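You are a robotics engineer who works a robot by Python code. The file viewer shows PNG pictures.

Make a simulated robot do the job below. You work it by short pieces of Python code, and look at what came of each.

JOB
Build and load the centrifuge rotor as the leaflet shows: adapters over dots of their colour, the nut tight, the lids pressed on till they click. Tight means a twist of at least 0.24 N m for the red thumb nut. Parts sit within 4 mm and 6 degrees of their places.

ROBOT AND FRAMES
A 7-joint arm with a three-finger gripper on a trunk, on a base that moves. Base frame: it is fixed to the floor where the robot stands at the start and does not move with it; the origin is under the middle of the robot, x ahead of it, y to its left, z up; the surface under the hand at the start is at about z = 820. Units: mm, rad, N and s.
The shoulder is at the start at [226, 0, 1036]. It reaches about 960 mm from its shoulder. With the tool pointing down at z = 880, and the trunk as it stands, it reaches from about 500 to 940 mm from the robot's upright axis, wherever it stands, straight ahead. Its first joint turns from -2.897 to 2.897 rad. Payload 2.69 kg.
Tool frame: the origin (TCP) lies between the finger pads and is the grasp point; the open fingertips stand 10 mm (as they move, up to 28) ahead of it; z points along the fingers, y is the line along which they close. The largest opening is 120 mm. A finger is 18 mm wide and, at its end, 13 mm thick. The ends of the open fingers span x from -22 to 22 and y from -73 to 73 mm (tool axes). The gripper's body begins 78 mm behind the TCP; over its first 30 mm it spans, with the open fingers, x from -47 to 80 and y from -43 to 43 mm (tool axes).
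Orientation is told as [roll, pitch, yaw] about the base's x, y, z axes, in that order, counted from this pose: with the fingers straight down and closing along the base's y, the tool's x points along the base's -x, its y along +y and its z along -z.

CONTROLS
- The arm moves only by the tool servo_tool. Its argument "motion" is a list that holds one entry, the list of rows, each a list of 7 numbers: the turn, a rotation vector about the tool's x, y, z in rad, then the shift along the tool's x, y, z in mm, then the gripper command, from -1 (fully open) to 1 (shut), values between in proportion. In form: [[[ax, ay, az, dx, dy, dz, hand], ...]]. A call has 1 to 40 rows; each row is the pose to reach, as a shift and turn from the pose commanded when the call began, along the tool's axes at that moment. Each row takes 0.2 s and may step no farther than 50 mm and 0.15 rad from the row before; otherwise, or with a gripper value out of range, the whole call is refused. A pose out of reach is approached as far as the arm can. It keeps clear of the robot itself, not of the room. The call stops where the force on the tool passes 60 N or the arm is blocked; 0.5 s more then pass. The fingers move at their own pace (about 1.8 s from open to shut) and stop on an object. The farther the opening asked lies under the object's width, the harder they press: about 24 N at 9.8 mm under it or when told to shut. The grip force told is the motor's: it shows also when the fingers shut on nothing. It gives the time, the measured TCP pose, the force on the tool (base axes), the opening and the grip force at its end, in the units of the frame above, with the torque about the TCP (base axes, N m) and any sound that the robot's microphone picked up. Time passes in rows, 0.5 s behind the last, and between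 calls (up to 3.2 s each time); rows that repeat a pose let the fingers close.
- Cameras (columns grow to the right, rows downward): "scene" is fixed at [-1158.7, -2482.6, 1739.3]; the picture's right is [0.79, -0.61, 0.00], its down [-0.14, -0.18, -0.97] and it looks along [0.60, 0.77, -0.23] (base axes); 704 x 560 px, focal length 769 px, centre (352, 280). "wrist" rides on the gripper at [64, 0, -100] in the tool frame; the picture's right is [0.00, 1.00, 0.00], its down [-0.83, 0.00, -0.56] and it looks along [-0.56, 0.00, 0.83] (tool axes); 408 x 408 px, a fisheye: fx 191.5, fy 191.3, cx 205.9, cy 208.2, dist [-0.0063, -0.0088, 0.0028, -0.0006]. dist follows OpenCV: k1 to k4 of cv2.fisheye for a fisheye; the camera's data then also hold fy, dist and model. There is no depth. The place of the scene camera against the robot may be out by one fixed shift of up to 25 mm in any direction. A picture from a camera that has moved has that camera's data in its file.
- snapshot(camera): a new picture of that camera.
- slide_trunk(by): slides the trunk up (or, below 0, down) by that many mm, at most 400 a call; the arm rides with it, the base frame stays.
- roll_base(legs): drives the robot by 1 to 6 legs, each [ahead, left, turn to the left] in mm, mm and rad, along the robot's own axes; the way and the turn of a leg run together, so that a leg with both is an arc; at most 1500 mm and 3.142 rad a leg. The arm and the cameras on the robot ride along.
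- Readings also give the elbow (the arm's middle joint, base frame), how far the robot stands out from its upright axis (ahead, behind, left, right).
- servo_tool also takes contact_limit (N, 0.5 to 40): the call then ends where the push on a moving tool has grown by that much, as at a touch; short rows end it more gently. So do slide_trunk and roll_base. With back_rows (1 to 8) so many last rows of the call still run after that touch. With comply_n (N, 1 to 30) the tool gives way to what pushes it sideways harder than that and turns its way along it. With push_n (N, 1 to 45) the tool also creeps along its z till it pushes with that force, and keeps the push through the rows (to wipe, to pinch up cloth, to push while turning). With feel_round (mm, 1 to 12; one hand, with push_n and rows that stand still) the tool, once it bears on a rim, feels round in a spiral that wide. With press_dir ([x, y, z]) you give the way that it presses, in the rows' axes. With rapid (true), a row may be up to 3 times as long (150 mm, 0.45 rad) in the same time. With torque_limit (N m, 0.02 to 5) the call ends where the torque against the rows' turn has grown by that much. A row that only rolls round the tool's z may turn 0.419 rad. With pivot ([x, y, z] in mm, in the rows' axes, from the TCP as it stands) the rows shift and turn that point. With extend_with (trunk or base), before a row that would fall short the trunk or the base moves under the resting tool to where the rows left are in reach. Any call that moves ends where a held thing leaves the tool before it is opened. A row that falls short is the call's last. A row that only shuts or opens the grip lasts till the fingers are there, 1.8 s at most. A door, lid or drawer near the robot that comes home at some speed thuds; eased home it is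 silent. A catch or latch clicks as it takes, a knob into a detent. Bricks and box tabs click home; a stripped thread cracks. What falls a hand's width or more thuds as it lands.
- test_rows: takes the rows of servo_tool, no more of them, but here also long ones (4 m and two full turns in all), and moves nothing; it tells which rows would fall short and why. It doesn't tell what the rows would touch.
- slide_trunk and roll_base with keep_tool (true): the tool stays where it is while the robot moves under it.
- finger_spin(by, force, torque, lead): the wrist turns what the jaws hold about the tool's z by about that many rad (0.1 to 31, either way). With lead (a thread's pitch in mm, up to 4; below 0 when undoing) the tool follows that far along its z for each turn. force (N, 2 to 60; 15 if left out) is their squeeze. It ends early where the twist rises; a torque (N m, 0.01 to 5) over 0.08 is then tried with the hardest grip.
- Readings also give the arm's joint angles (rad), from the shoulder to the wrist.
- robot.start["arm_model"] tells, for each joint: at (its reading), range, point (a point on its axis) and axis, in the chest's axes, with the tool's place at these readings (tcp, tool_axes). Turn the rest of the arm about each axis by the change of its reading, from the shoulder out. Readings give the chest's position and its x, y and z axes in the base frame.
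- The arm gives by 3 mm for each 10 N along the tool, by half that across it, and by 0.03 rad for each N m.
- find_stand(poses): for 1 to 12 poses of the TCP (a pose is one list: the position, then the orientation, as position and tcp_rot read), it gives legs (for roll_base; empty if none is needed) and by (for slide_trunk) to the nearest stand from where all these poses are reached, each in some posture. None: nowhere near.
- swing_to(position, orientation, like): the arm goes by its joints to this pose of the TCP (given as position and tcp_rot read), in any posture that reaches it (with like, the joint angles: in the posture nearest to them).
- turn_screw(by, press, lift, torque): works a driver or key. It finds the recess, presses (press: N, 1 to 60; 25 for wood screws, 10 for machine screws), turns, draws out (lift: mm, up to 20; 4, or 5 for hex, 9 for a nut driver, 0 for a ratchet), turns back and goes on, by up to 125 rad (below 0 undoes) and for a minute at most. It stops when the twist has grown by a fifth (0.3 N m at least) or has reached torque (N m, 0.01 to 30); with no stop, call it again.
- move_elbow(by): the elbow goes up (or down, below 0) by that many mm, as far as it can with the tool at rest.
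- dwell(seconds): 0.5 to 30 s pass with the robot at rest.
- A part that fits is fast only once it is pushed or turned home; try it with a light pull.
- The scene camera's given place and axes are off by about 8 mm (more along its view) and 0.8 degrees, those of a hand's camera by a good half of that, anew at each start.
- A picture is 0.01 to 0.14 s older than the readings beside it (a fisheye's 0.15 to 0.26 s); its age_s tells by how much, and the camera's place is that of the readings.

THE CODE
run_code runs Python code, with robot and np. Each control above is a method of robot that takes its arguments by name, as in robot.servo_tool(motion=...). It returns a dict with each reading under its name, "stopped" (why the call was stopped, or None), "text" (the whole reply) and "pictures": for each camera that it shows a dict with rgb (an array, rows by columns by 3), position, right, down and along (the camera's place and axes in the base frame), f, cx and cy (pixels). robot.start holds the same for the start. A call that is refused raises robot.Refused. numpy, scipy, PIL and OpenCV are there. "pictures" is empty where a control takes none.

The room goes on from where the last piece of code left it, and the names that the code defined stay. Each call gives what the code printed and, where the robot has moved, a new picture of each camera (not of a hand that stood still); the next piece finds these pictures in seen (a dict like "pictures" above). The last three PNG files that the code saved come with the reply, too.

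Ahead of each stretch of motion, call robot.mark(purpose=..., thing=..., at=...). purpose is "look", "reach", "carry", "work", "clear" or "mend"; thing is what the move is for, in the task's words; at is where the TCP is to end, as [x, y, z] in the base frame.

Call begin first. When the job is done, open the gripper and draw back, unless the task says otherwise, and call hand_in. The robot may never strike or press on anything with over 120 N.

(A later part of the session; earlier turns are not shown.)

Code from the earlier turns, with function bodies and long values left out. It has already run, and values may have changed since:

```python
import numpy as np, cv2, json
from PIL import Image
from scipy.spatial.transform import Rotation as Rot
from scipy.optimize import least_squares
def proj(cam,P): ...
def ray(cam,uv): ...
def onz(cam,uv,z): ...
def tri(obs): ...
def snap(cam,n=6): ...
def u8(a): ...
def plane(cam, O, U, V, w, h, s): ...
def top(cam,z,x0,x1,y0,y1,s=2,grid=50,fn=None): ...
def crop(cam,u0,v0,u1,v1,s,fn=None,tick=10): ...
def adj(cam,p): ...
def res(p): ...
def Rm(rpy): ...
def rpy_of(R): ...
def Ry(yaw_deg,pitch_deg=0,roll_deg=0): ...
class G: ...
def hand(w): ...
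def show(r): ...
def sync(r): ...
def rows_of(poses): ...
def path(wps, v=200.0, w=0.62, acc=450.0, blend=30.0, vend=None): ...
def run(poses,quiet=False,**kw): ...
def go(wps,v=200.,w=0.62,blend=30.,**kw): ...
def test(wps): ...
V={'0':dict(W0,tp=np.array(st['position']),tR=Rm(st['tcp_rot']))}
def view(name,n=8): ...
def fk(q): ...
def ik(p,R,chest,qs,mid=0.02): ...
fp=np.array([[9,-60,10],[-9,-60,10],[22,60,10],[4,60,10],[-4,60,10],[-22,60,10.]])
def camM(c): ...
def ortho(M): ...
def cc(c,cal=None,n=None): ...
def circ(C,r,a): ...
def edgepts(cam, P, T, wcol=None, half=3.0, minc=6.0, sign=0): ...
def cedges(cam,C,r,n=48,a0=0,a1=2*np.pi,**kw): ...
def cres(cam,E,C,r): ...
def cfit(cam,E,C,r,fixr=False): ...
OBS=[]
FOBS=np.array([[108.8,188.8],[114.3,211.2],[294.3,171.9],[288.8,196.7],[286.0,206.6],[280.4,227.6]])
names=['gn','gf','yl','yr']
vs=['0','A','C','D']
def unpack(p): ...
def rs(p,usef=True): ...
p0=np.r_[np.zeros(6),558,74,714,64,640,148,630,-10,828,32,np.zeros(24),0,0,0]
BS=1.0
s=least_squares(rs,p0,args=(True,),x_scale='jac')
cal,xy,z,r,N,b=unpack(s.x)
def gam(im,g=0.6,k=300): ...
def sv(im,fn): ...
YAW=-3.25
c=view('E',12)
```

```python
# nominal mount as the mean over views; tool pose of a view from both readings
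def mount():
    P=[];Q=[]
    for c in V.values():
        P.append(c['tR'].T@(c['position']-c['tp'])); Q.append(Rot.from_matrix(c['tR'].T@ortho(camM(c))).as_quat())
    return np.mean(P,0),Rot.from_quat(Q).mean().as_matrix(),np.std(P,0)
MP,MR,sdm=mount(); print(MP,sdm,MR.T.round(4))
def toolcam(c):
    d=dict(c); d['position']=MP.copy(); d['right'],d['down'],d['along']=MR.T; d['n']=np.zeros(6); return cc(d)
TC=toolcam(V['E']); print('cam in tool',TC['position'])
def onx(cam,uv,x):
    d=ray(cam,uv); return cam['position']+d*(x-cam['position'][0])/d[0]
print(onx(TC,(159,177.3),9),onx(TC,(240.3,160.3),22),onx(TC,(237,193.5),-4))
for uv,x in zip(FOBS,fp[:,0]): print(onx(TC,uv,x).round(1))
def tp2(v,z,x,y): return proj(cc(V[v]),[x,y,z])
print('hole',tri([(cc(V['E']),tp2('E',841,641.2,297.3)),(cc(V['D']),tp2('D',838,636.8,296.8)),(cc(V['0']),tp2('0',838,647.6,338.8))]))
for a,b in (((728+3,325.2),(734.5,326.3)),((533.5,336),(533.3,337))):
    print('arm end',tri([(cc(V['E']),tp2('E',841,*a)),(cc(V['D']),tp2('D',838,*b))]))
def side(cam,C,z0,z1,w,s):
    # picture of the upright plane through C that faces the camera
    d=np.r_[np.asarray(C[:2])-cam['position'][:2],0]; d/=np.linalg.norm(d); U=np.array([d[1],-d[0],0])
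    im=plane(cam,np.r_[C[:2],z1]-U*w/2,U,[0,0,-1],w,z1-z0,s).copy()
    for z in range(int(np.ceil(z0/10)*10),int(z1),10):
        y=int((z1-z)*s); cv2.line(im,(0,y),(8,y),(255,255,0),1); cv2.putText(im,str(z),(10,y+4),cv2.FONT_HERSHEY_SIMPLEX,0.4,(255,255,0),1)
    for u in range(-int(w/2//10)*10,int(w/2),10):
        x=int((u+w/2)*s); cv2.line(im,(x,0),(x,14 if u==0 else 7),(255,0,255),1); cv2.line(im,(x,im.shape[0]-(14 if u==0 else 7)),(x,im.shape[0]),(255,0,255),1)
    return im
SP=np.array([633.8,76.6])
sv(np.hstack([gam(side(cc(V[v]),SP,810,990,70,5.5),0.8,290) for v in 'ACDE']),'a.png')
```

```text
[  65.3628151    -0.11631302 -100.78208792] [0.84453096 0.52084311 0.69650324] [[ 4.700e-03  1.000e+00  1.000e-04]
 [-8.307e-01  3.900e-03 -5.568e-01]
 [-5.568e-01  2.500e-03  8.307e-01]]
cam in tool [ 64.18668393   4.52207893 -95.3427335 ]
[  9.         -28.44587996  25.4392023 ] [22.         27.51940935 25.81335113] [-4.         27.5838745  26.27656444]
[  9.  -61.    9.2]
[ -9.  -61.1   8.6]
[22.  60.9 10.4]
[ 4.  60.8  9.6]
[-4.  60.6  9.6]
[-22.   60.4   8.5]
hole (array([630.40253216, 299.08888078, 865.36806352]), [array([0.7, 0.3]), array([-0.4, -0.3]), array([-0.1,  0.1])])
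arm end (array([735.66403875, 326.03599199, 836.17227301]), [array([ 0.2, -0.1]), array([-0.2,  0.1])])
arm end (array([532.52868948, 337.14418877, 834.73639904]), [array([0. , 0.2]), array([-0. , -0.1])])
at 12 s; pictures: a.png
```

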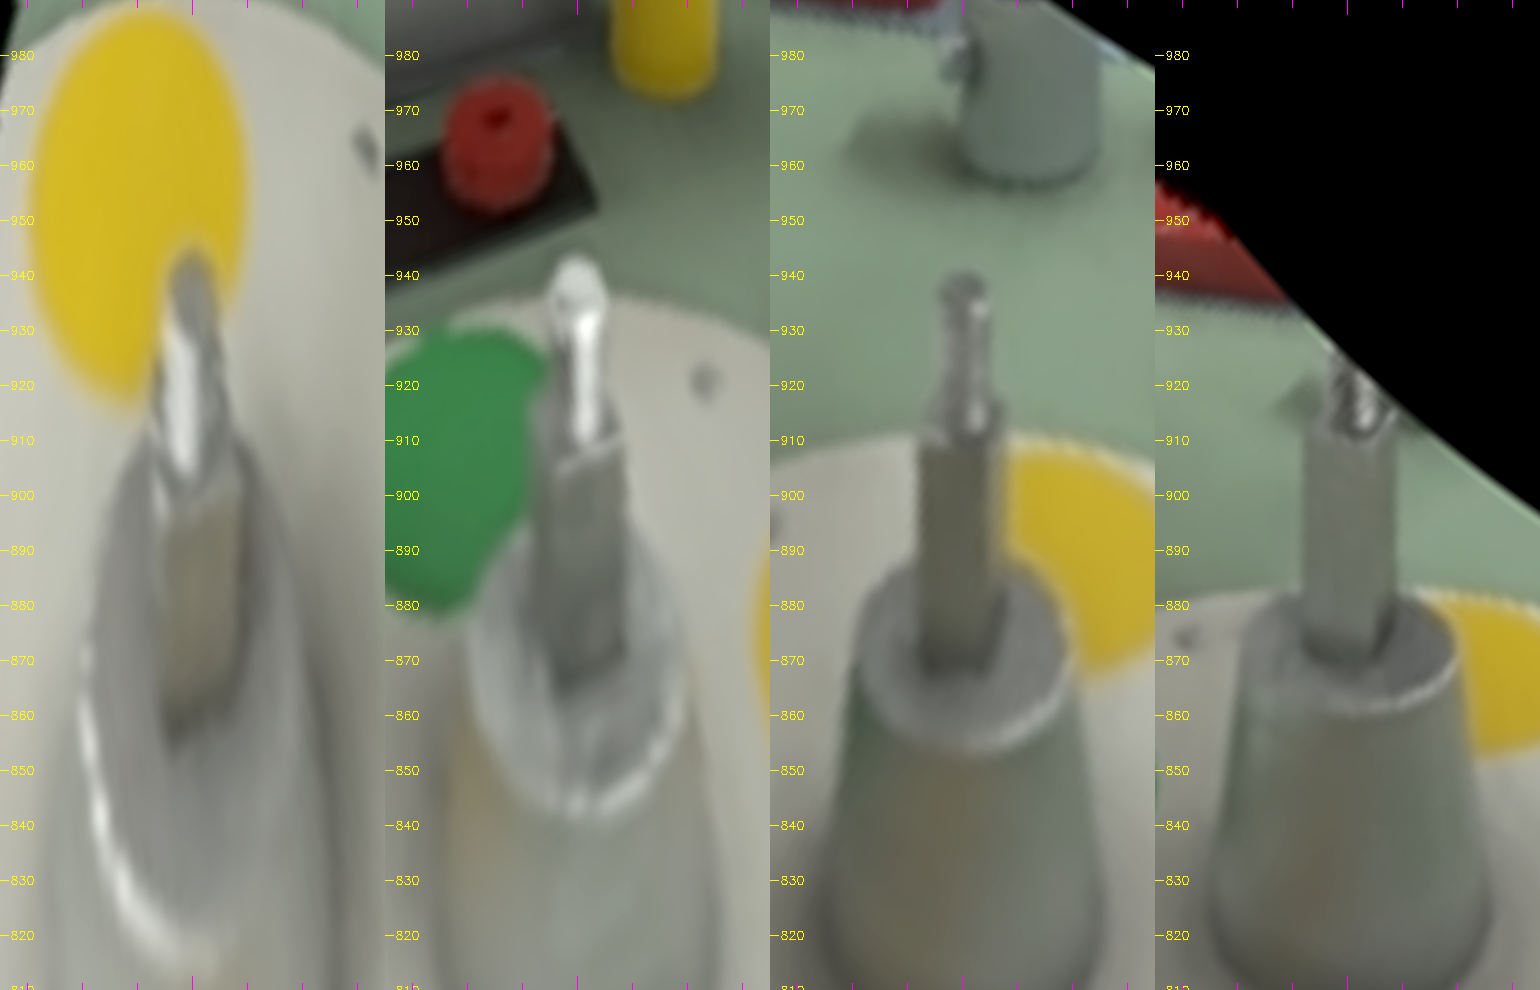

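```python
def best(r=None):
    r=G.last if r is None else r
    p=np.array(r['position'],float); R=Rm(r['tcp_rot'])
    c=r['pictures'].get('wrist') if r.get('pictures') else None
    if c is None: c=robot.snapshot(camera='wrist')['pictures']['wrist']
    R2=ortho(camM(c))@MR.T; Rb=Rot.from_matrix([R,R2]).mean().as_matrix(); p2=c['position']-Rb@MP
    return (p+p2)/2,Rb
def fix(a=0.6):
    p,R=best(); G.p=G.p+a*(p-G.p); G.R=Rot.from_rotvec(a*Rot.from_matrix(R@G.R.T).as_rotvec()).as_matrix()@G.R
def grip(w,n=1):
    return run([(G.p.copy(),G.R.copy(),hand(w))]*n)
fix(0.9)
r=go([([630.5,298.6,872],Ry(YAW),46)],v=90)
r=grip(0); c=view('F')
sv(gam(crop(c,110,100,300,290,6,tick=10),0.7,330),'a.png')
```

```text
t 13.8 pos [631.1, 297.4, 872.2] rpy [ 0.1 -0.3 -3.1] F [0.2, 0.4, 0.2] T [0.01, 0.01, 0.01] w 46.0 gf 0.0 stop None
   q [0.805, 1.7, -1.396, 2.37, -1.361, 1.595, -1.511] elbow [597.0, -60.5, 1088.9]
   > joints allow a turn about the tool's z of: [4.538, -1.396]
   err [ 0.6 -1.2  0.2] [ 0.1  -0.29  0.16]
t 14.6 pos [631.1, 297.5, 872.2] rpy [ 0.2 -0.3 -3. ] F [1.3, 0.4, -0.8] T [0.01, -0.01, -0.09] w 30.9 gf 23.6 stop None
   q [0.805, 1.7, -1.396, 2.37, -1.361, 1.595, -1.51] elbow [597.0, -60.5, 1088.9]
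   > mean force: [0.2, 0.3, 0.21]
   > joints allow a turn about the tool's z of: [4.538, -1.396]
   err [ 0.6 -1.1  0.2] [ 0.21 -0.36  0.21]
at 15 s; pictures: scene, wrist, a.png
```

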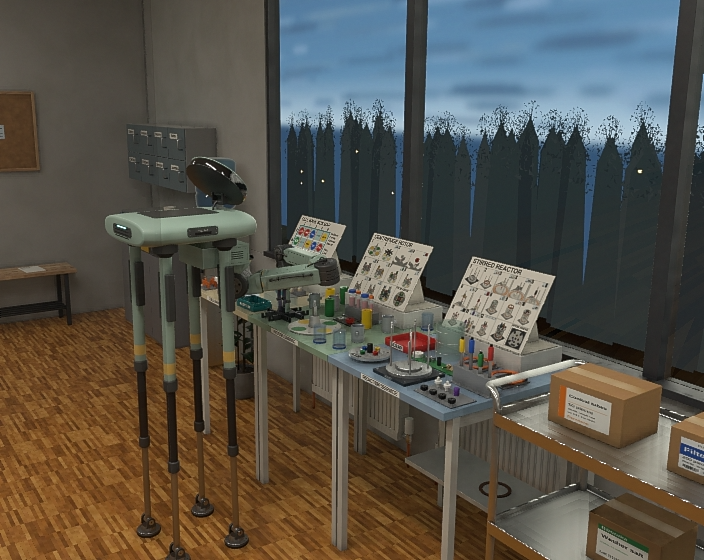

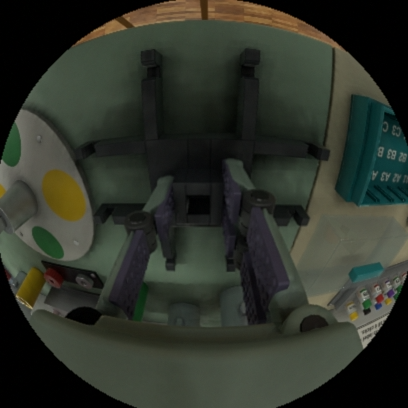

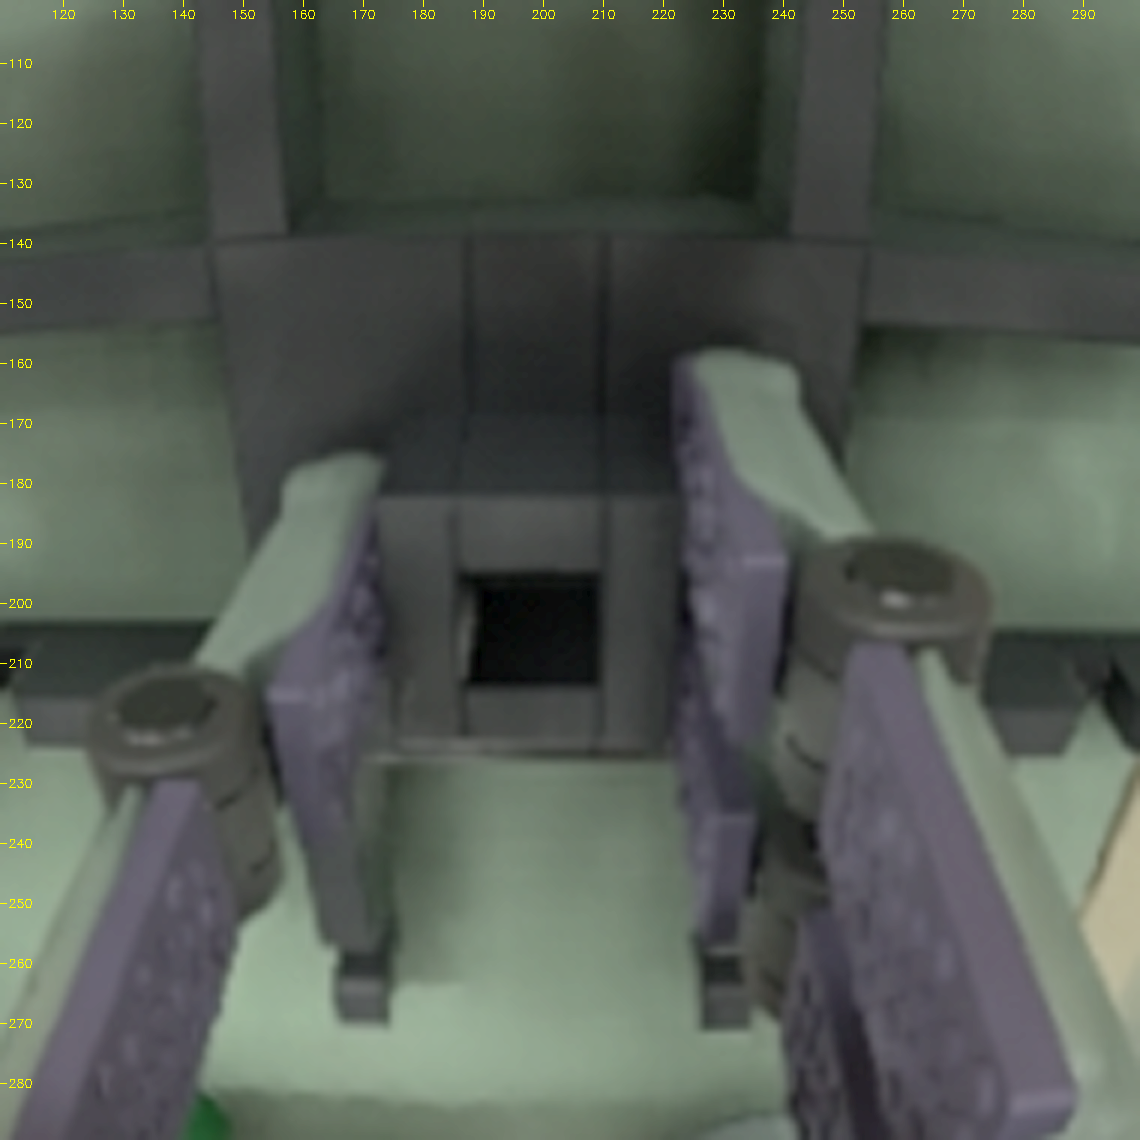

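```python
hc=np.array([[186,194.6],[209.7,194.8],[209.2,213.5],[187.3,213.3]])
h=onz(TC,hc,6.8); print(h.round(1),h.mean(0))
robot.mark(purpose='carry',thing='rotor yoke',at=[633.8,76.6,925])
fix(0.5)
r=go([([631,290,1004],None,None),([633.8,76.8,1006],Ry(YAW),None),([633.8,76.8,998],None,None)],v=170,blend=40); c=view('G',12)
sv(gam(crop(c,0,0,408,408,3,tick=20),0.7,330),'a.png')
sv(gam(crop(snap('scene'),270,250,370,345,10),0.8,290),'b.png')
```

```text
[[ 5.7 -7.5  6.8]
 [ 5.7  7.1  6.8]
 [-8.4  7.   6.8]
 [-8.5 -7.3  6.8]] [-1.39499503 -0.1894135   6.8       ]
t 17.7 pos [634.4, 76.4, 998.5] rpy [ 0.   0.2 -2.9] F [-0.7, -0.4, -5.0] T [0.02, -0.02, 0.01] w 30.9 gf 23.4 stop None
   q [1.508, 1.866, -1.094, 2.238, -1.038, 1.74, -2.244] elbow [379.3, -166.1, 1158.2]
   > joints allow a turn about the tool's z of: [0.349, -0.873]
   err [ 0.6 -0.4  0.5] [0.01 0.17 0.33]
at 18 s; pictures: scene, wrist, a.png, b.png
```

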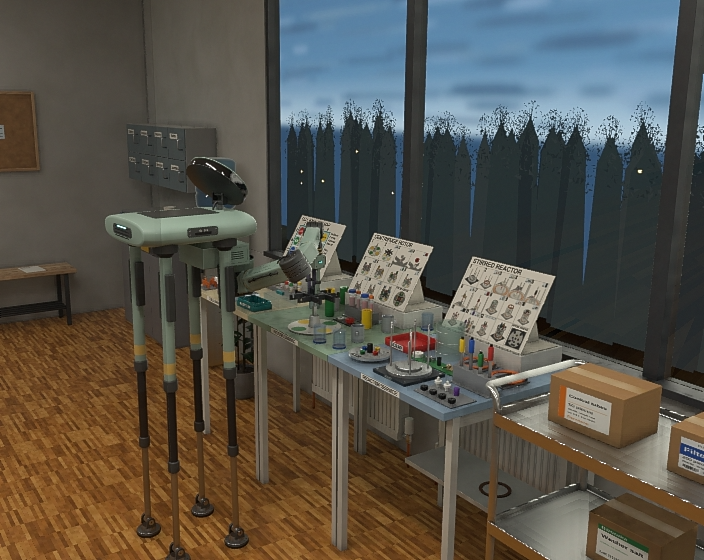

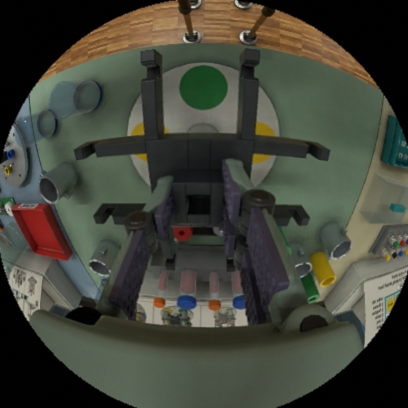

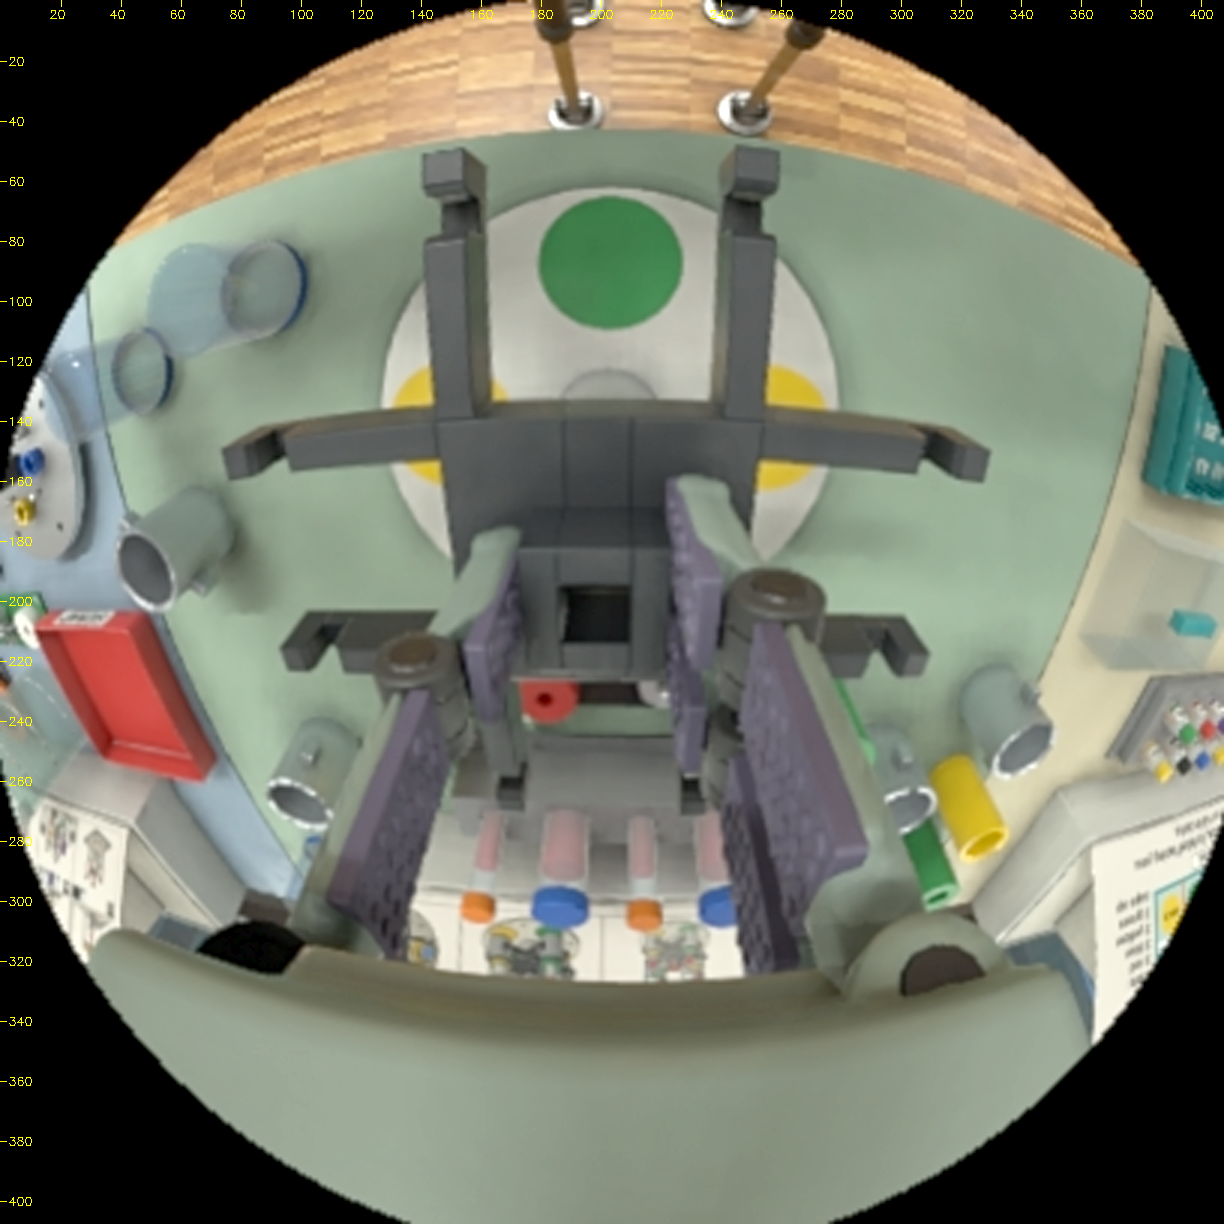

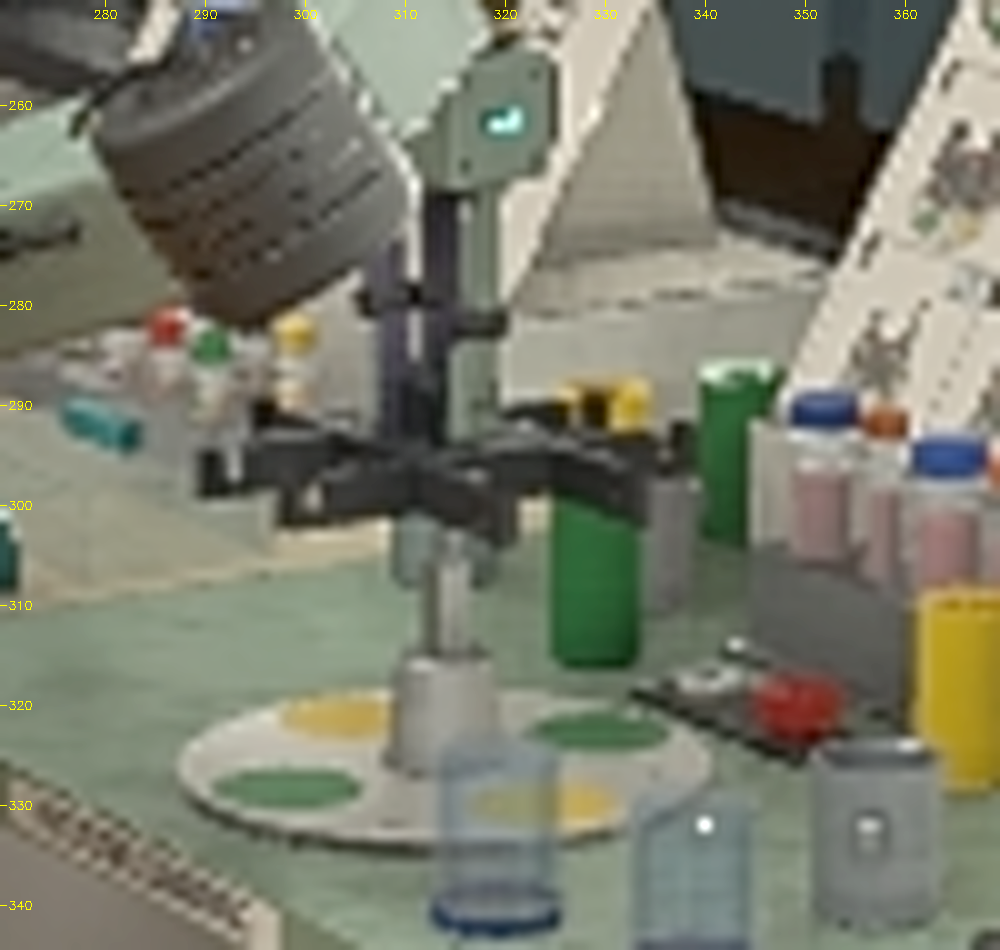

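```python
def fitcircle(cam,C,r,wcol=None,sign=0,n=64,minc=15,fixr=False,its=(3,1.5,1.2),**kw):
    C=np.array(C,float)
    for h in its:
        E=cedges(cam,C,r,n,wcol=wcol,sign=sign,half=h,minc=minc,**kw); C,r,e=cfit(cam,E,C,r,fixr)
    return C,r,E[e<0.5],np.median(e)
print(xy[0])
for v in 'EFG':
    for nm,i,wc in (('gn',0,[1,0,0]),('yl',2,[0,0,1])):
        try:
            C,r_,E,e=fitcircle(cc(V[v]),[*xy[i],827.1],31.4,wc,1); print(v,nm,(C[:2]-xy[i]).round(2),round(r_,2),len(E),round(e,2))
        except Exception as ex: print(v,nm,ex)
c=V['G']; T=dict(TC,rgb=c['rgb'])
im=plane(T,[-110,110,33],[0,-1,0],[1,0,0],220,220,5).copy()
for k in range(-100,101,20):
    for l in range(-100,101,20): cv2.drawMarker(im,((110-l)*5,(k+110)*5),(255,0,255),cv2.MARKER_CROSS,7,1)
sv(gam(im,0.7,330),'a.png'); print(best())
```

```text
[557.89212682  80.97525691]
E gn [-0.1   0.56] 31.5 51 0.08
E yl [-0.61 -0.2 ] 31.44 64 0.06
F gn [ 2.13 -0.97] 31.72 23 0.05
F yl [ 1.96 -0.89] 31.62 64 0.05
G gn [-1.14 -0.98] 31.57 64 0.06
G yl [-1.56 -1.62] 31.74 23 0.15
(array([633.94422113,  76.55567191, 997.81318188]), array([[-9.98705659e-01,  5.07779352e-02, -2.93382712e-03],
       [ 5.07777417e-02,  9.98709969e-01,  1.40471313e-04],
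       [ 2.93717523e-03, -8.68362018e-06, -9.99995686e-01]]))
at 18 s; pictures: a.png
```

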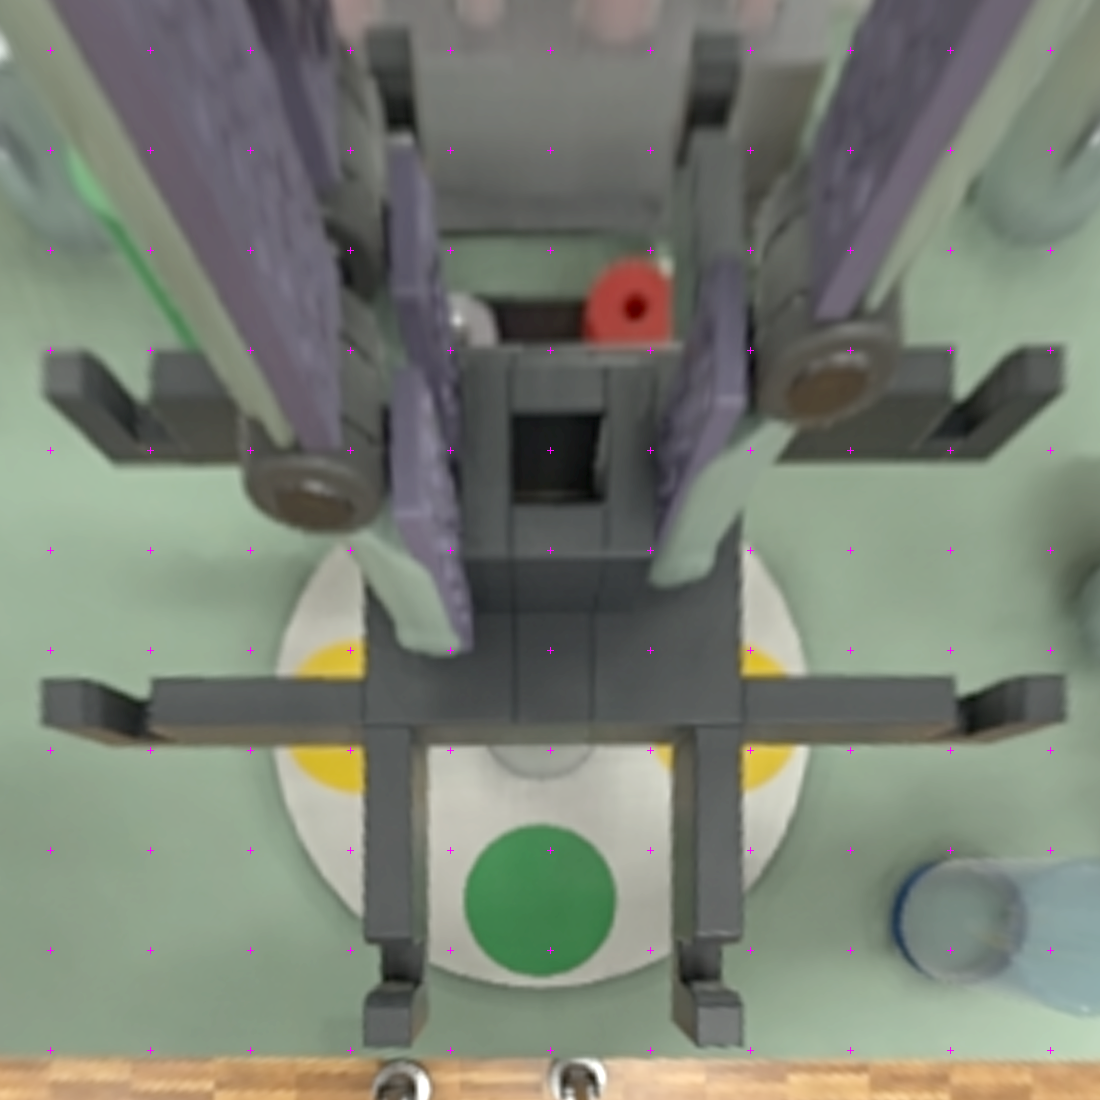

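```python
p=G.p+np.array([-2,0,0]); Rr=Rot.from_rotvec([0,-0.002,-0.004]).as_matrix()@G.R
r=go([([p[0],p[1],990],Rr,None),([p[0],p[1],972],None,None)],v=60,blend=8)
r=go([([p[0],p[1],920],None,None)],v=25,contact_limit=7)
```

```text
t 18.6 pos [633.4, 76.5, 973.1] rpy [ 0.1  0.2 -3.4] F [-1.0, -0.1, -5.8] T [0.0, -0.02, 0.02] w 30.9 gf 24.2 stop None
   q [1.511, 1.834, -1.143, 2.279, -1.087, 1.709, -2.225] elbow [378.1, -171.2, 1143.2]
   > joints allow a turn about the tool's z of: [0.524, -0.873]
   err [ 1.6 -0.3  1.1] [0.07 0.34 0.1 ]
t 21.4 pos [633.8, 76.7, 927.6] rpy [ 0.1  0.2 -3.4] F [-0.1, -0.6, -5.8] T [0.0, -0.02, 0.0] w 30.9 gf 23.8 stop stopped in row 11: the force on the tool changed by as much as was asked; the commanded pose now lies on the row's line, as far along as the tool got
   q [1.517, 1.785, -1.253, 2.342, -1.194, 1.644, -2.21] elbow [376.8, -177.8, 1124.6]
   > joints allow a turn about the tool's z of: [1.047, -0.873]
   > stopped in row 11: the force on the tool changed by as much as was asked; the commanded pose now lies on the row's line, as far along as the tool got
   err [0. 0. 0.] [0. 0. 0.]
at 21 s; pictures: scene, wrist
```

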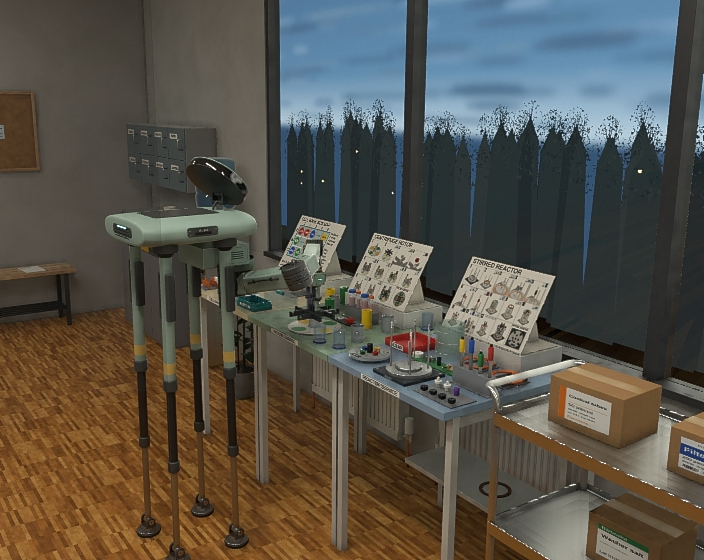

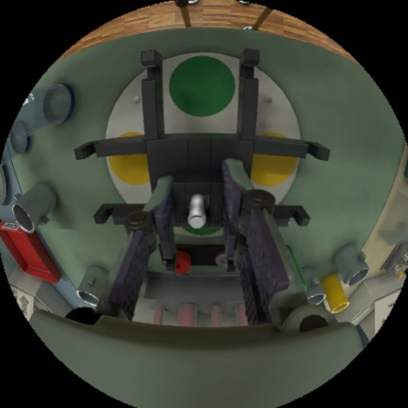

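```python
r=run([(G.p+[0,0,-1.5],G.R,G.h),(G.p+[0,0,-2.5],G.R,G.h)]); c=view('H')
sv(gam(crop(c,140,150,260,280,8,tick=10),0.7,330),'a.png')
W=[(v,) for v in 'AC']
sv(np.hstack([gam(top(cc(V[v]),830,755,835,-10,150,4.5,10),0.7,330) for v in 'AC']),'b.png')
sv(np.vstack([np.hstack([gam(side(cc(V[v]),P,795,875,70,5.5),0.8,290) for v in ('A','C','G','H')]) for P in ([792,104],[787,32])]),'c.png')
```

```text
t 22.0 pos [633.6, 76.2, 927.5] rpy [ 0.1  0.1 -3.4] F [0.3, 0.1, 2.0] T [-0.03, 0.09, 0.0] w 30.9 gf 24.1 stop None
   q [1.518, 1.784, -1.255, 2.344, -1.196, 1.642, -2.211] elbow [376.6, -178.7, 1127.3]
   > joints allow a turn about the tool's z of: [1.047, -0.873]
   err [-0.2 -0.5  2.4] [-0.01 -0.11 -0.  ]
at 22 s; pictures: scene, wrist, a.png, b.png, c.png
```

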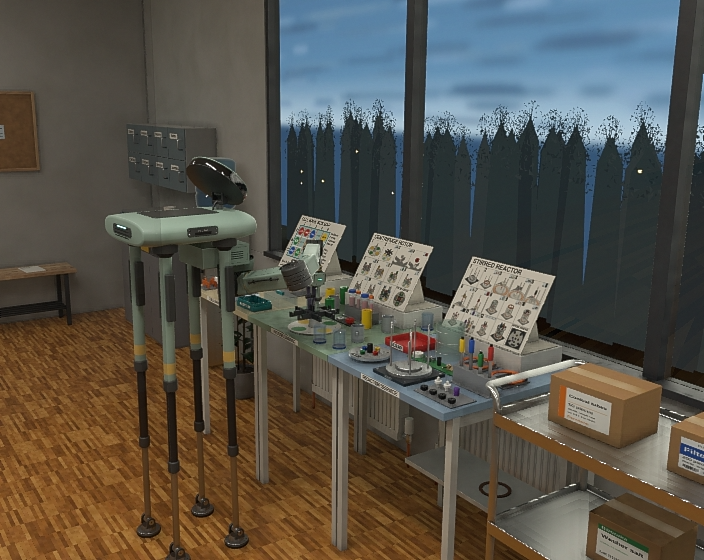

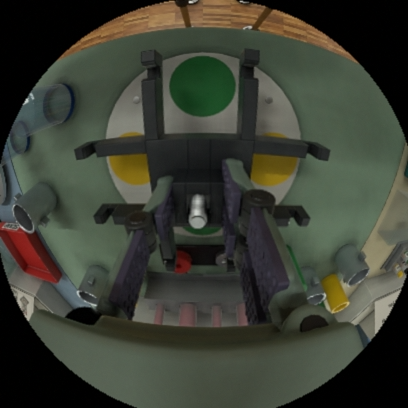

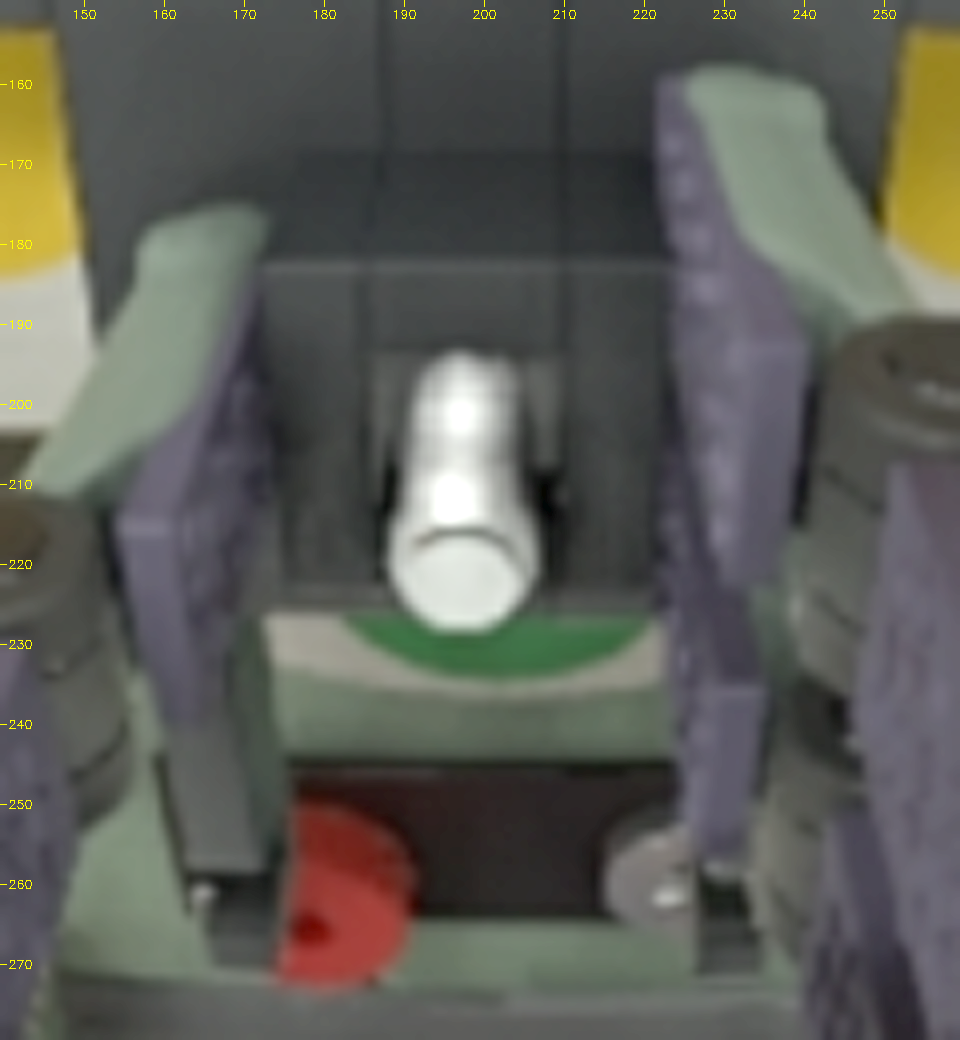

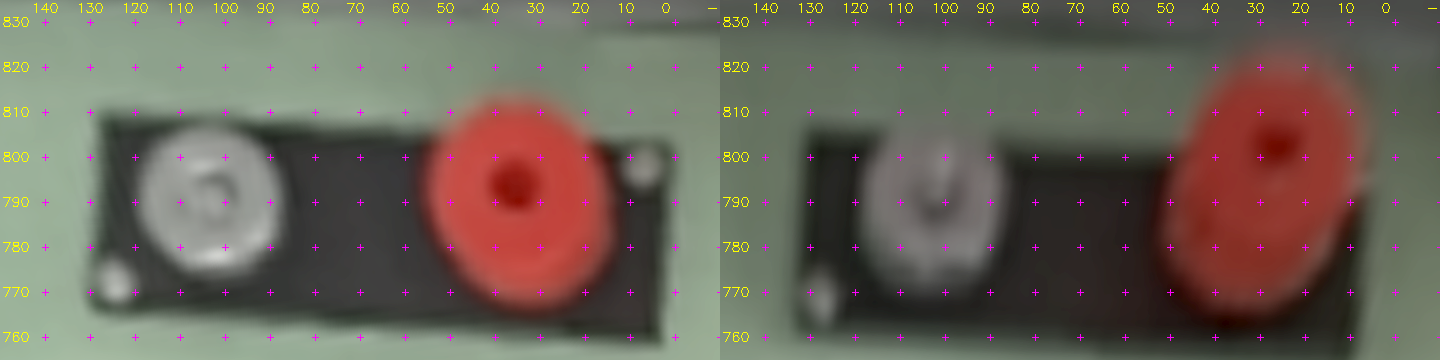

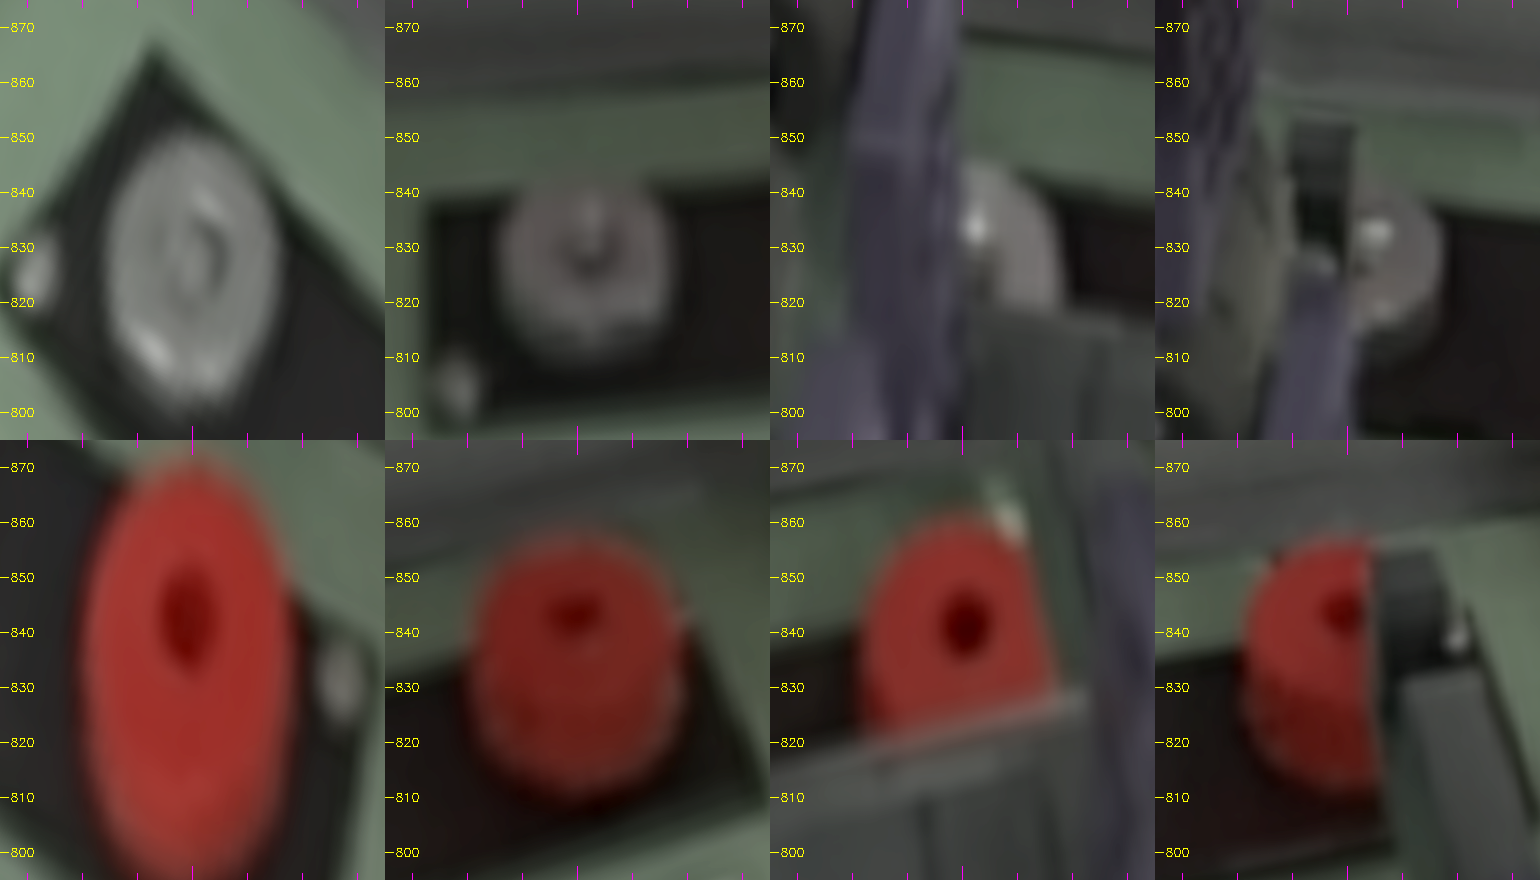

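```python
robot.mark(purpose='clear',thing='rotor yoke',at=[633.8,76.6,975])
r=run([(G.p+[0,0,2],G.R,hand(48))]*2,quiet=True); fix(0.7)
robot.mark(purpose='reach',thing='washer',at=[791,102.5,852])
r=go([([636,77,985],None,None),([791,102.5,975],Ry(YAW),None),([791,102.5,895],None,48)],v=170,blend=35); c=view('I',12)
sv(gam(crop(c,0,0,408,408,3,tick=20),0.7,330),'a.png')
sv(gam(top(cc(c),829.5,755,835,-10,150,8,10),0.7,330),'b.png')
```

```text
t 25.8 pos [790.5, 102.2, 894.5] rpy [ 0.2  0.  -3.5] F [0.1, -0.6, -0.1] T [0.02, 0.03, -0.01] w 48.0 gf 0.0 stop None
   q [1.114, 1.791, -1.475, 1.89, -1.332, 1.588, -2.295] elbow [511.8, -131.1, 1113.8]
   > joints allow a turn about the tool's z of: [5.411, -0.698]
   err [-0.5 -0.3 -0.5] [ 0.17 -0.01 -0.25]
at 26 s; pictures: scene, wrist, a.png, b.png
```

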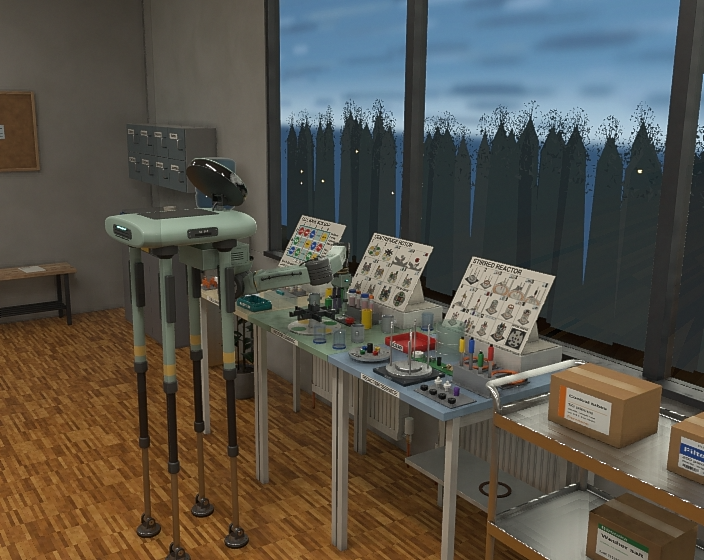

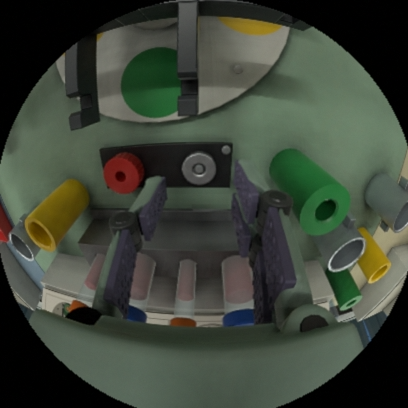

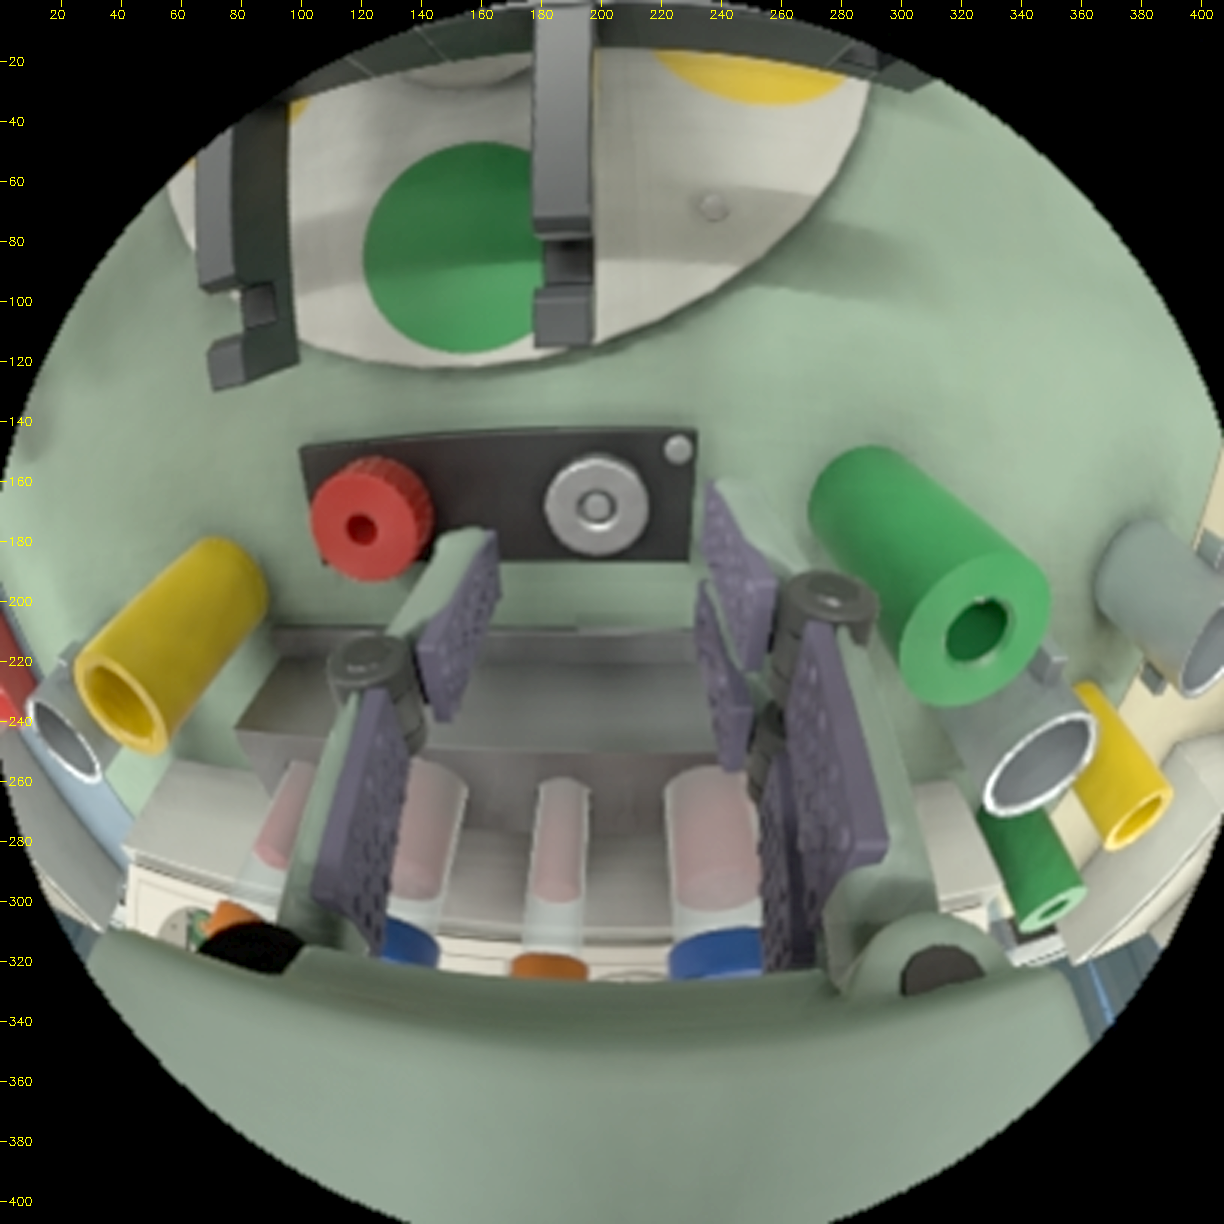

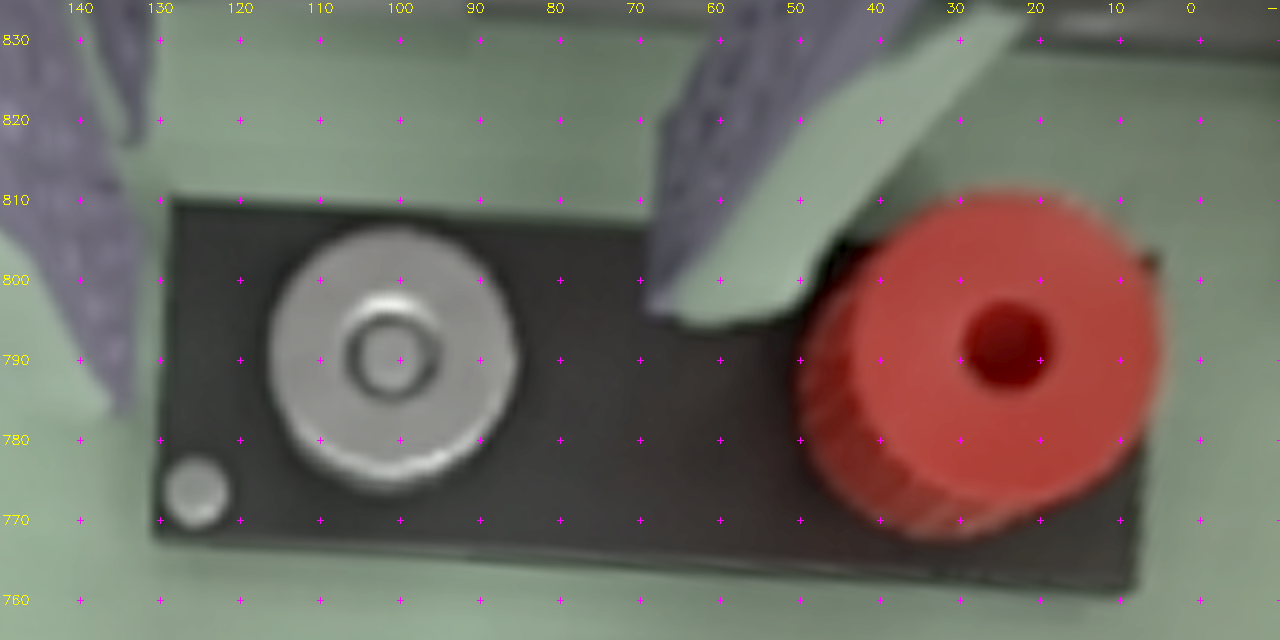

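```python
print('plate',tri([(cc(V['I']),tp2('I',829.5,767.5,131)),(cc(V['A']),tp2('A',830,765.5,130)),(cc(V['C']),tp2('C',830,762,133.3))]))
print('washer',tri([(cc(V['I']),tp2('I',829.5,790.7,101)),(cc(V['A']),tp2('A',830,791,103)),(cc(V['C']),tp2('C',830,791.5,102.5))]))
print('nut',tri([(cc(V['I']),tp2('I',829.5,791.7,24)),(cc(V['A']),tp2('A',830,793.7,35.8)),(cc(V['C']),tp2('C',830,802.5,26))]))
fix(0.6)
r=go([([790.8,101.3,860],Ry(YAW),42)],v=80,quiet=True)
r=go([([790.8,101.3,852.3],None,None)],v=20,contact_limit=4)
c=view('J'); sv(gam(crop(c,140,140,260,240,9,tick=10),0.7,330),'a.png')
```

```text
plate (array([768.64496039, 132.55297532, 823.72894588]), [array([ 0.9, -0.4]), array([-0.3,  0. ]), array([-0.1,  0.1])])
washer (array([789.90985564, 102.04853795, 831.62317946]), [array([1., 0.]), array([-0.1, -0.1]), array([-0.3,  0.1])])
nut (array([785.51559791,  32.46859637, 844.63037162]), [array([ 0.2, -0. ]), array([ 0., -0.]), array([-0.1,  0. ])])
t 27.7 pos [789.9, 100.4, 853.4] rpy [ 0.1 -0.2 -2.9] F [-0.2, -0.1, 0.4] T [-0.04, 0.01, 0.03] w 42.1 gf 0.2 stop None
   q [1.115, 1.74, -1.545, 1.915, -1.403, 1.536, -2.293] elbow [514.4, -133.7, 1096.2]
   > joints allow a turn about the tool's z of: [5.411, -0.698]
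   err [-0.9 -0.9  1.1] [ 0.05 -0.17  0.39]
at 28 s; pictures: scene, wrist, a.png
```

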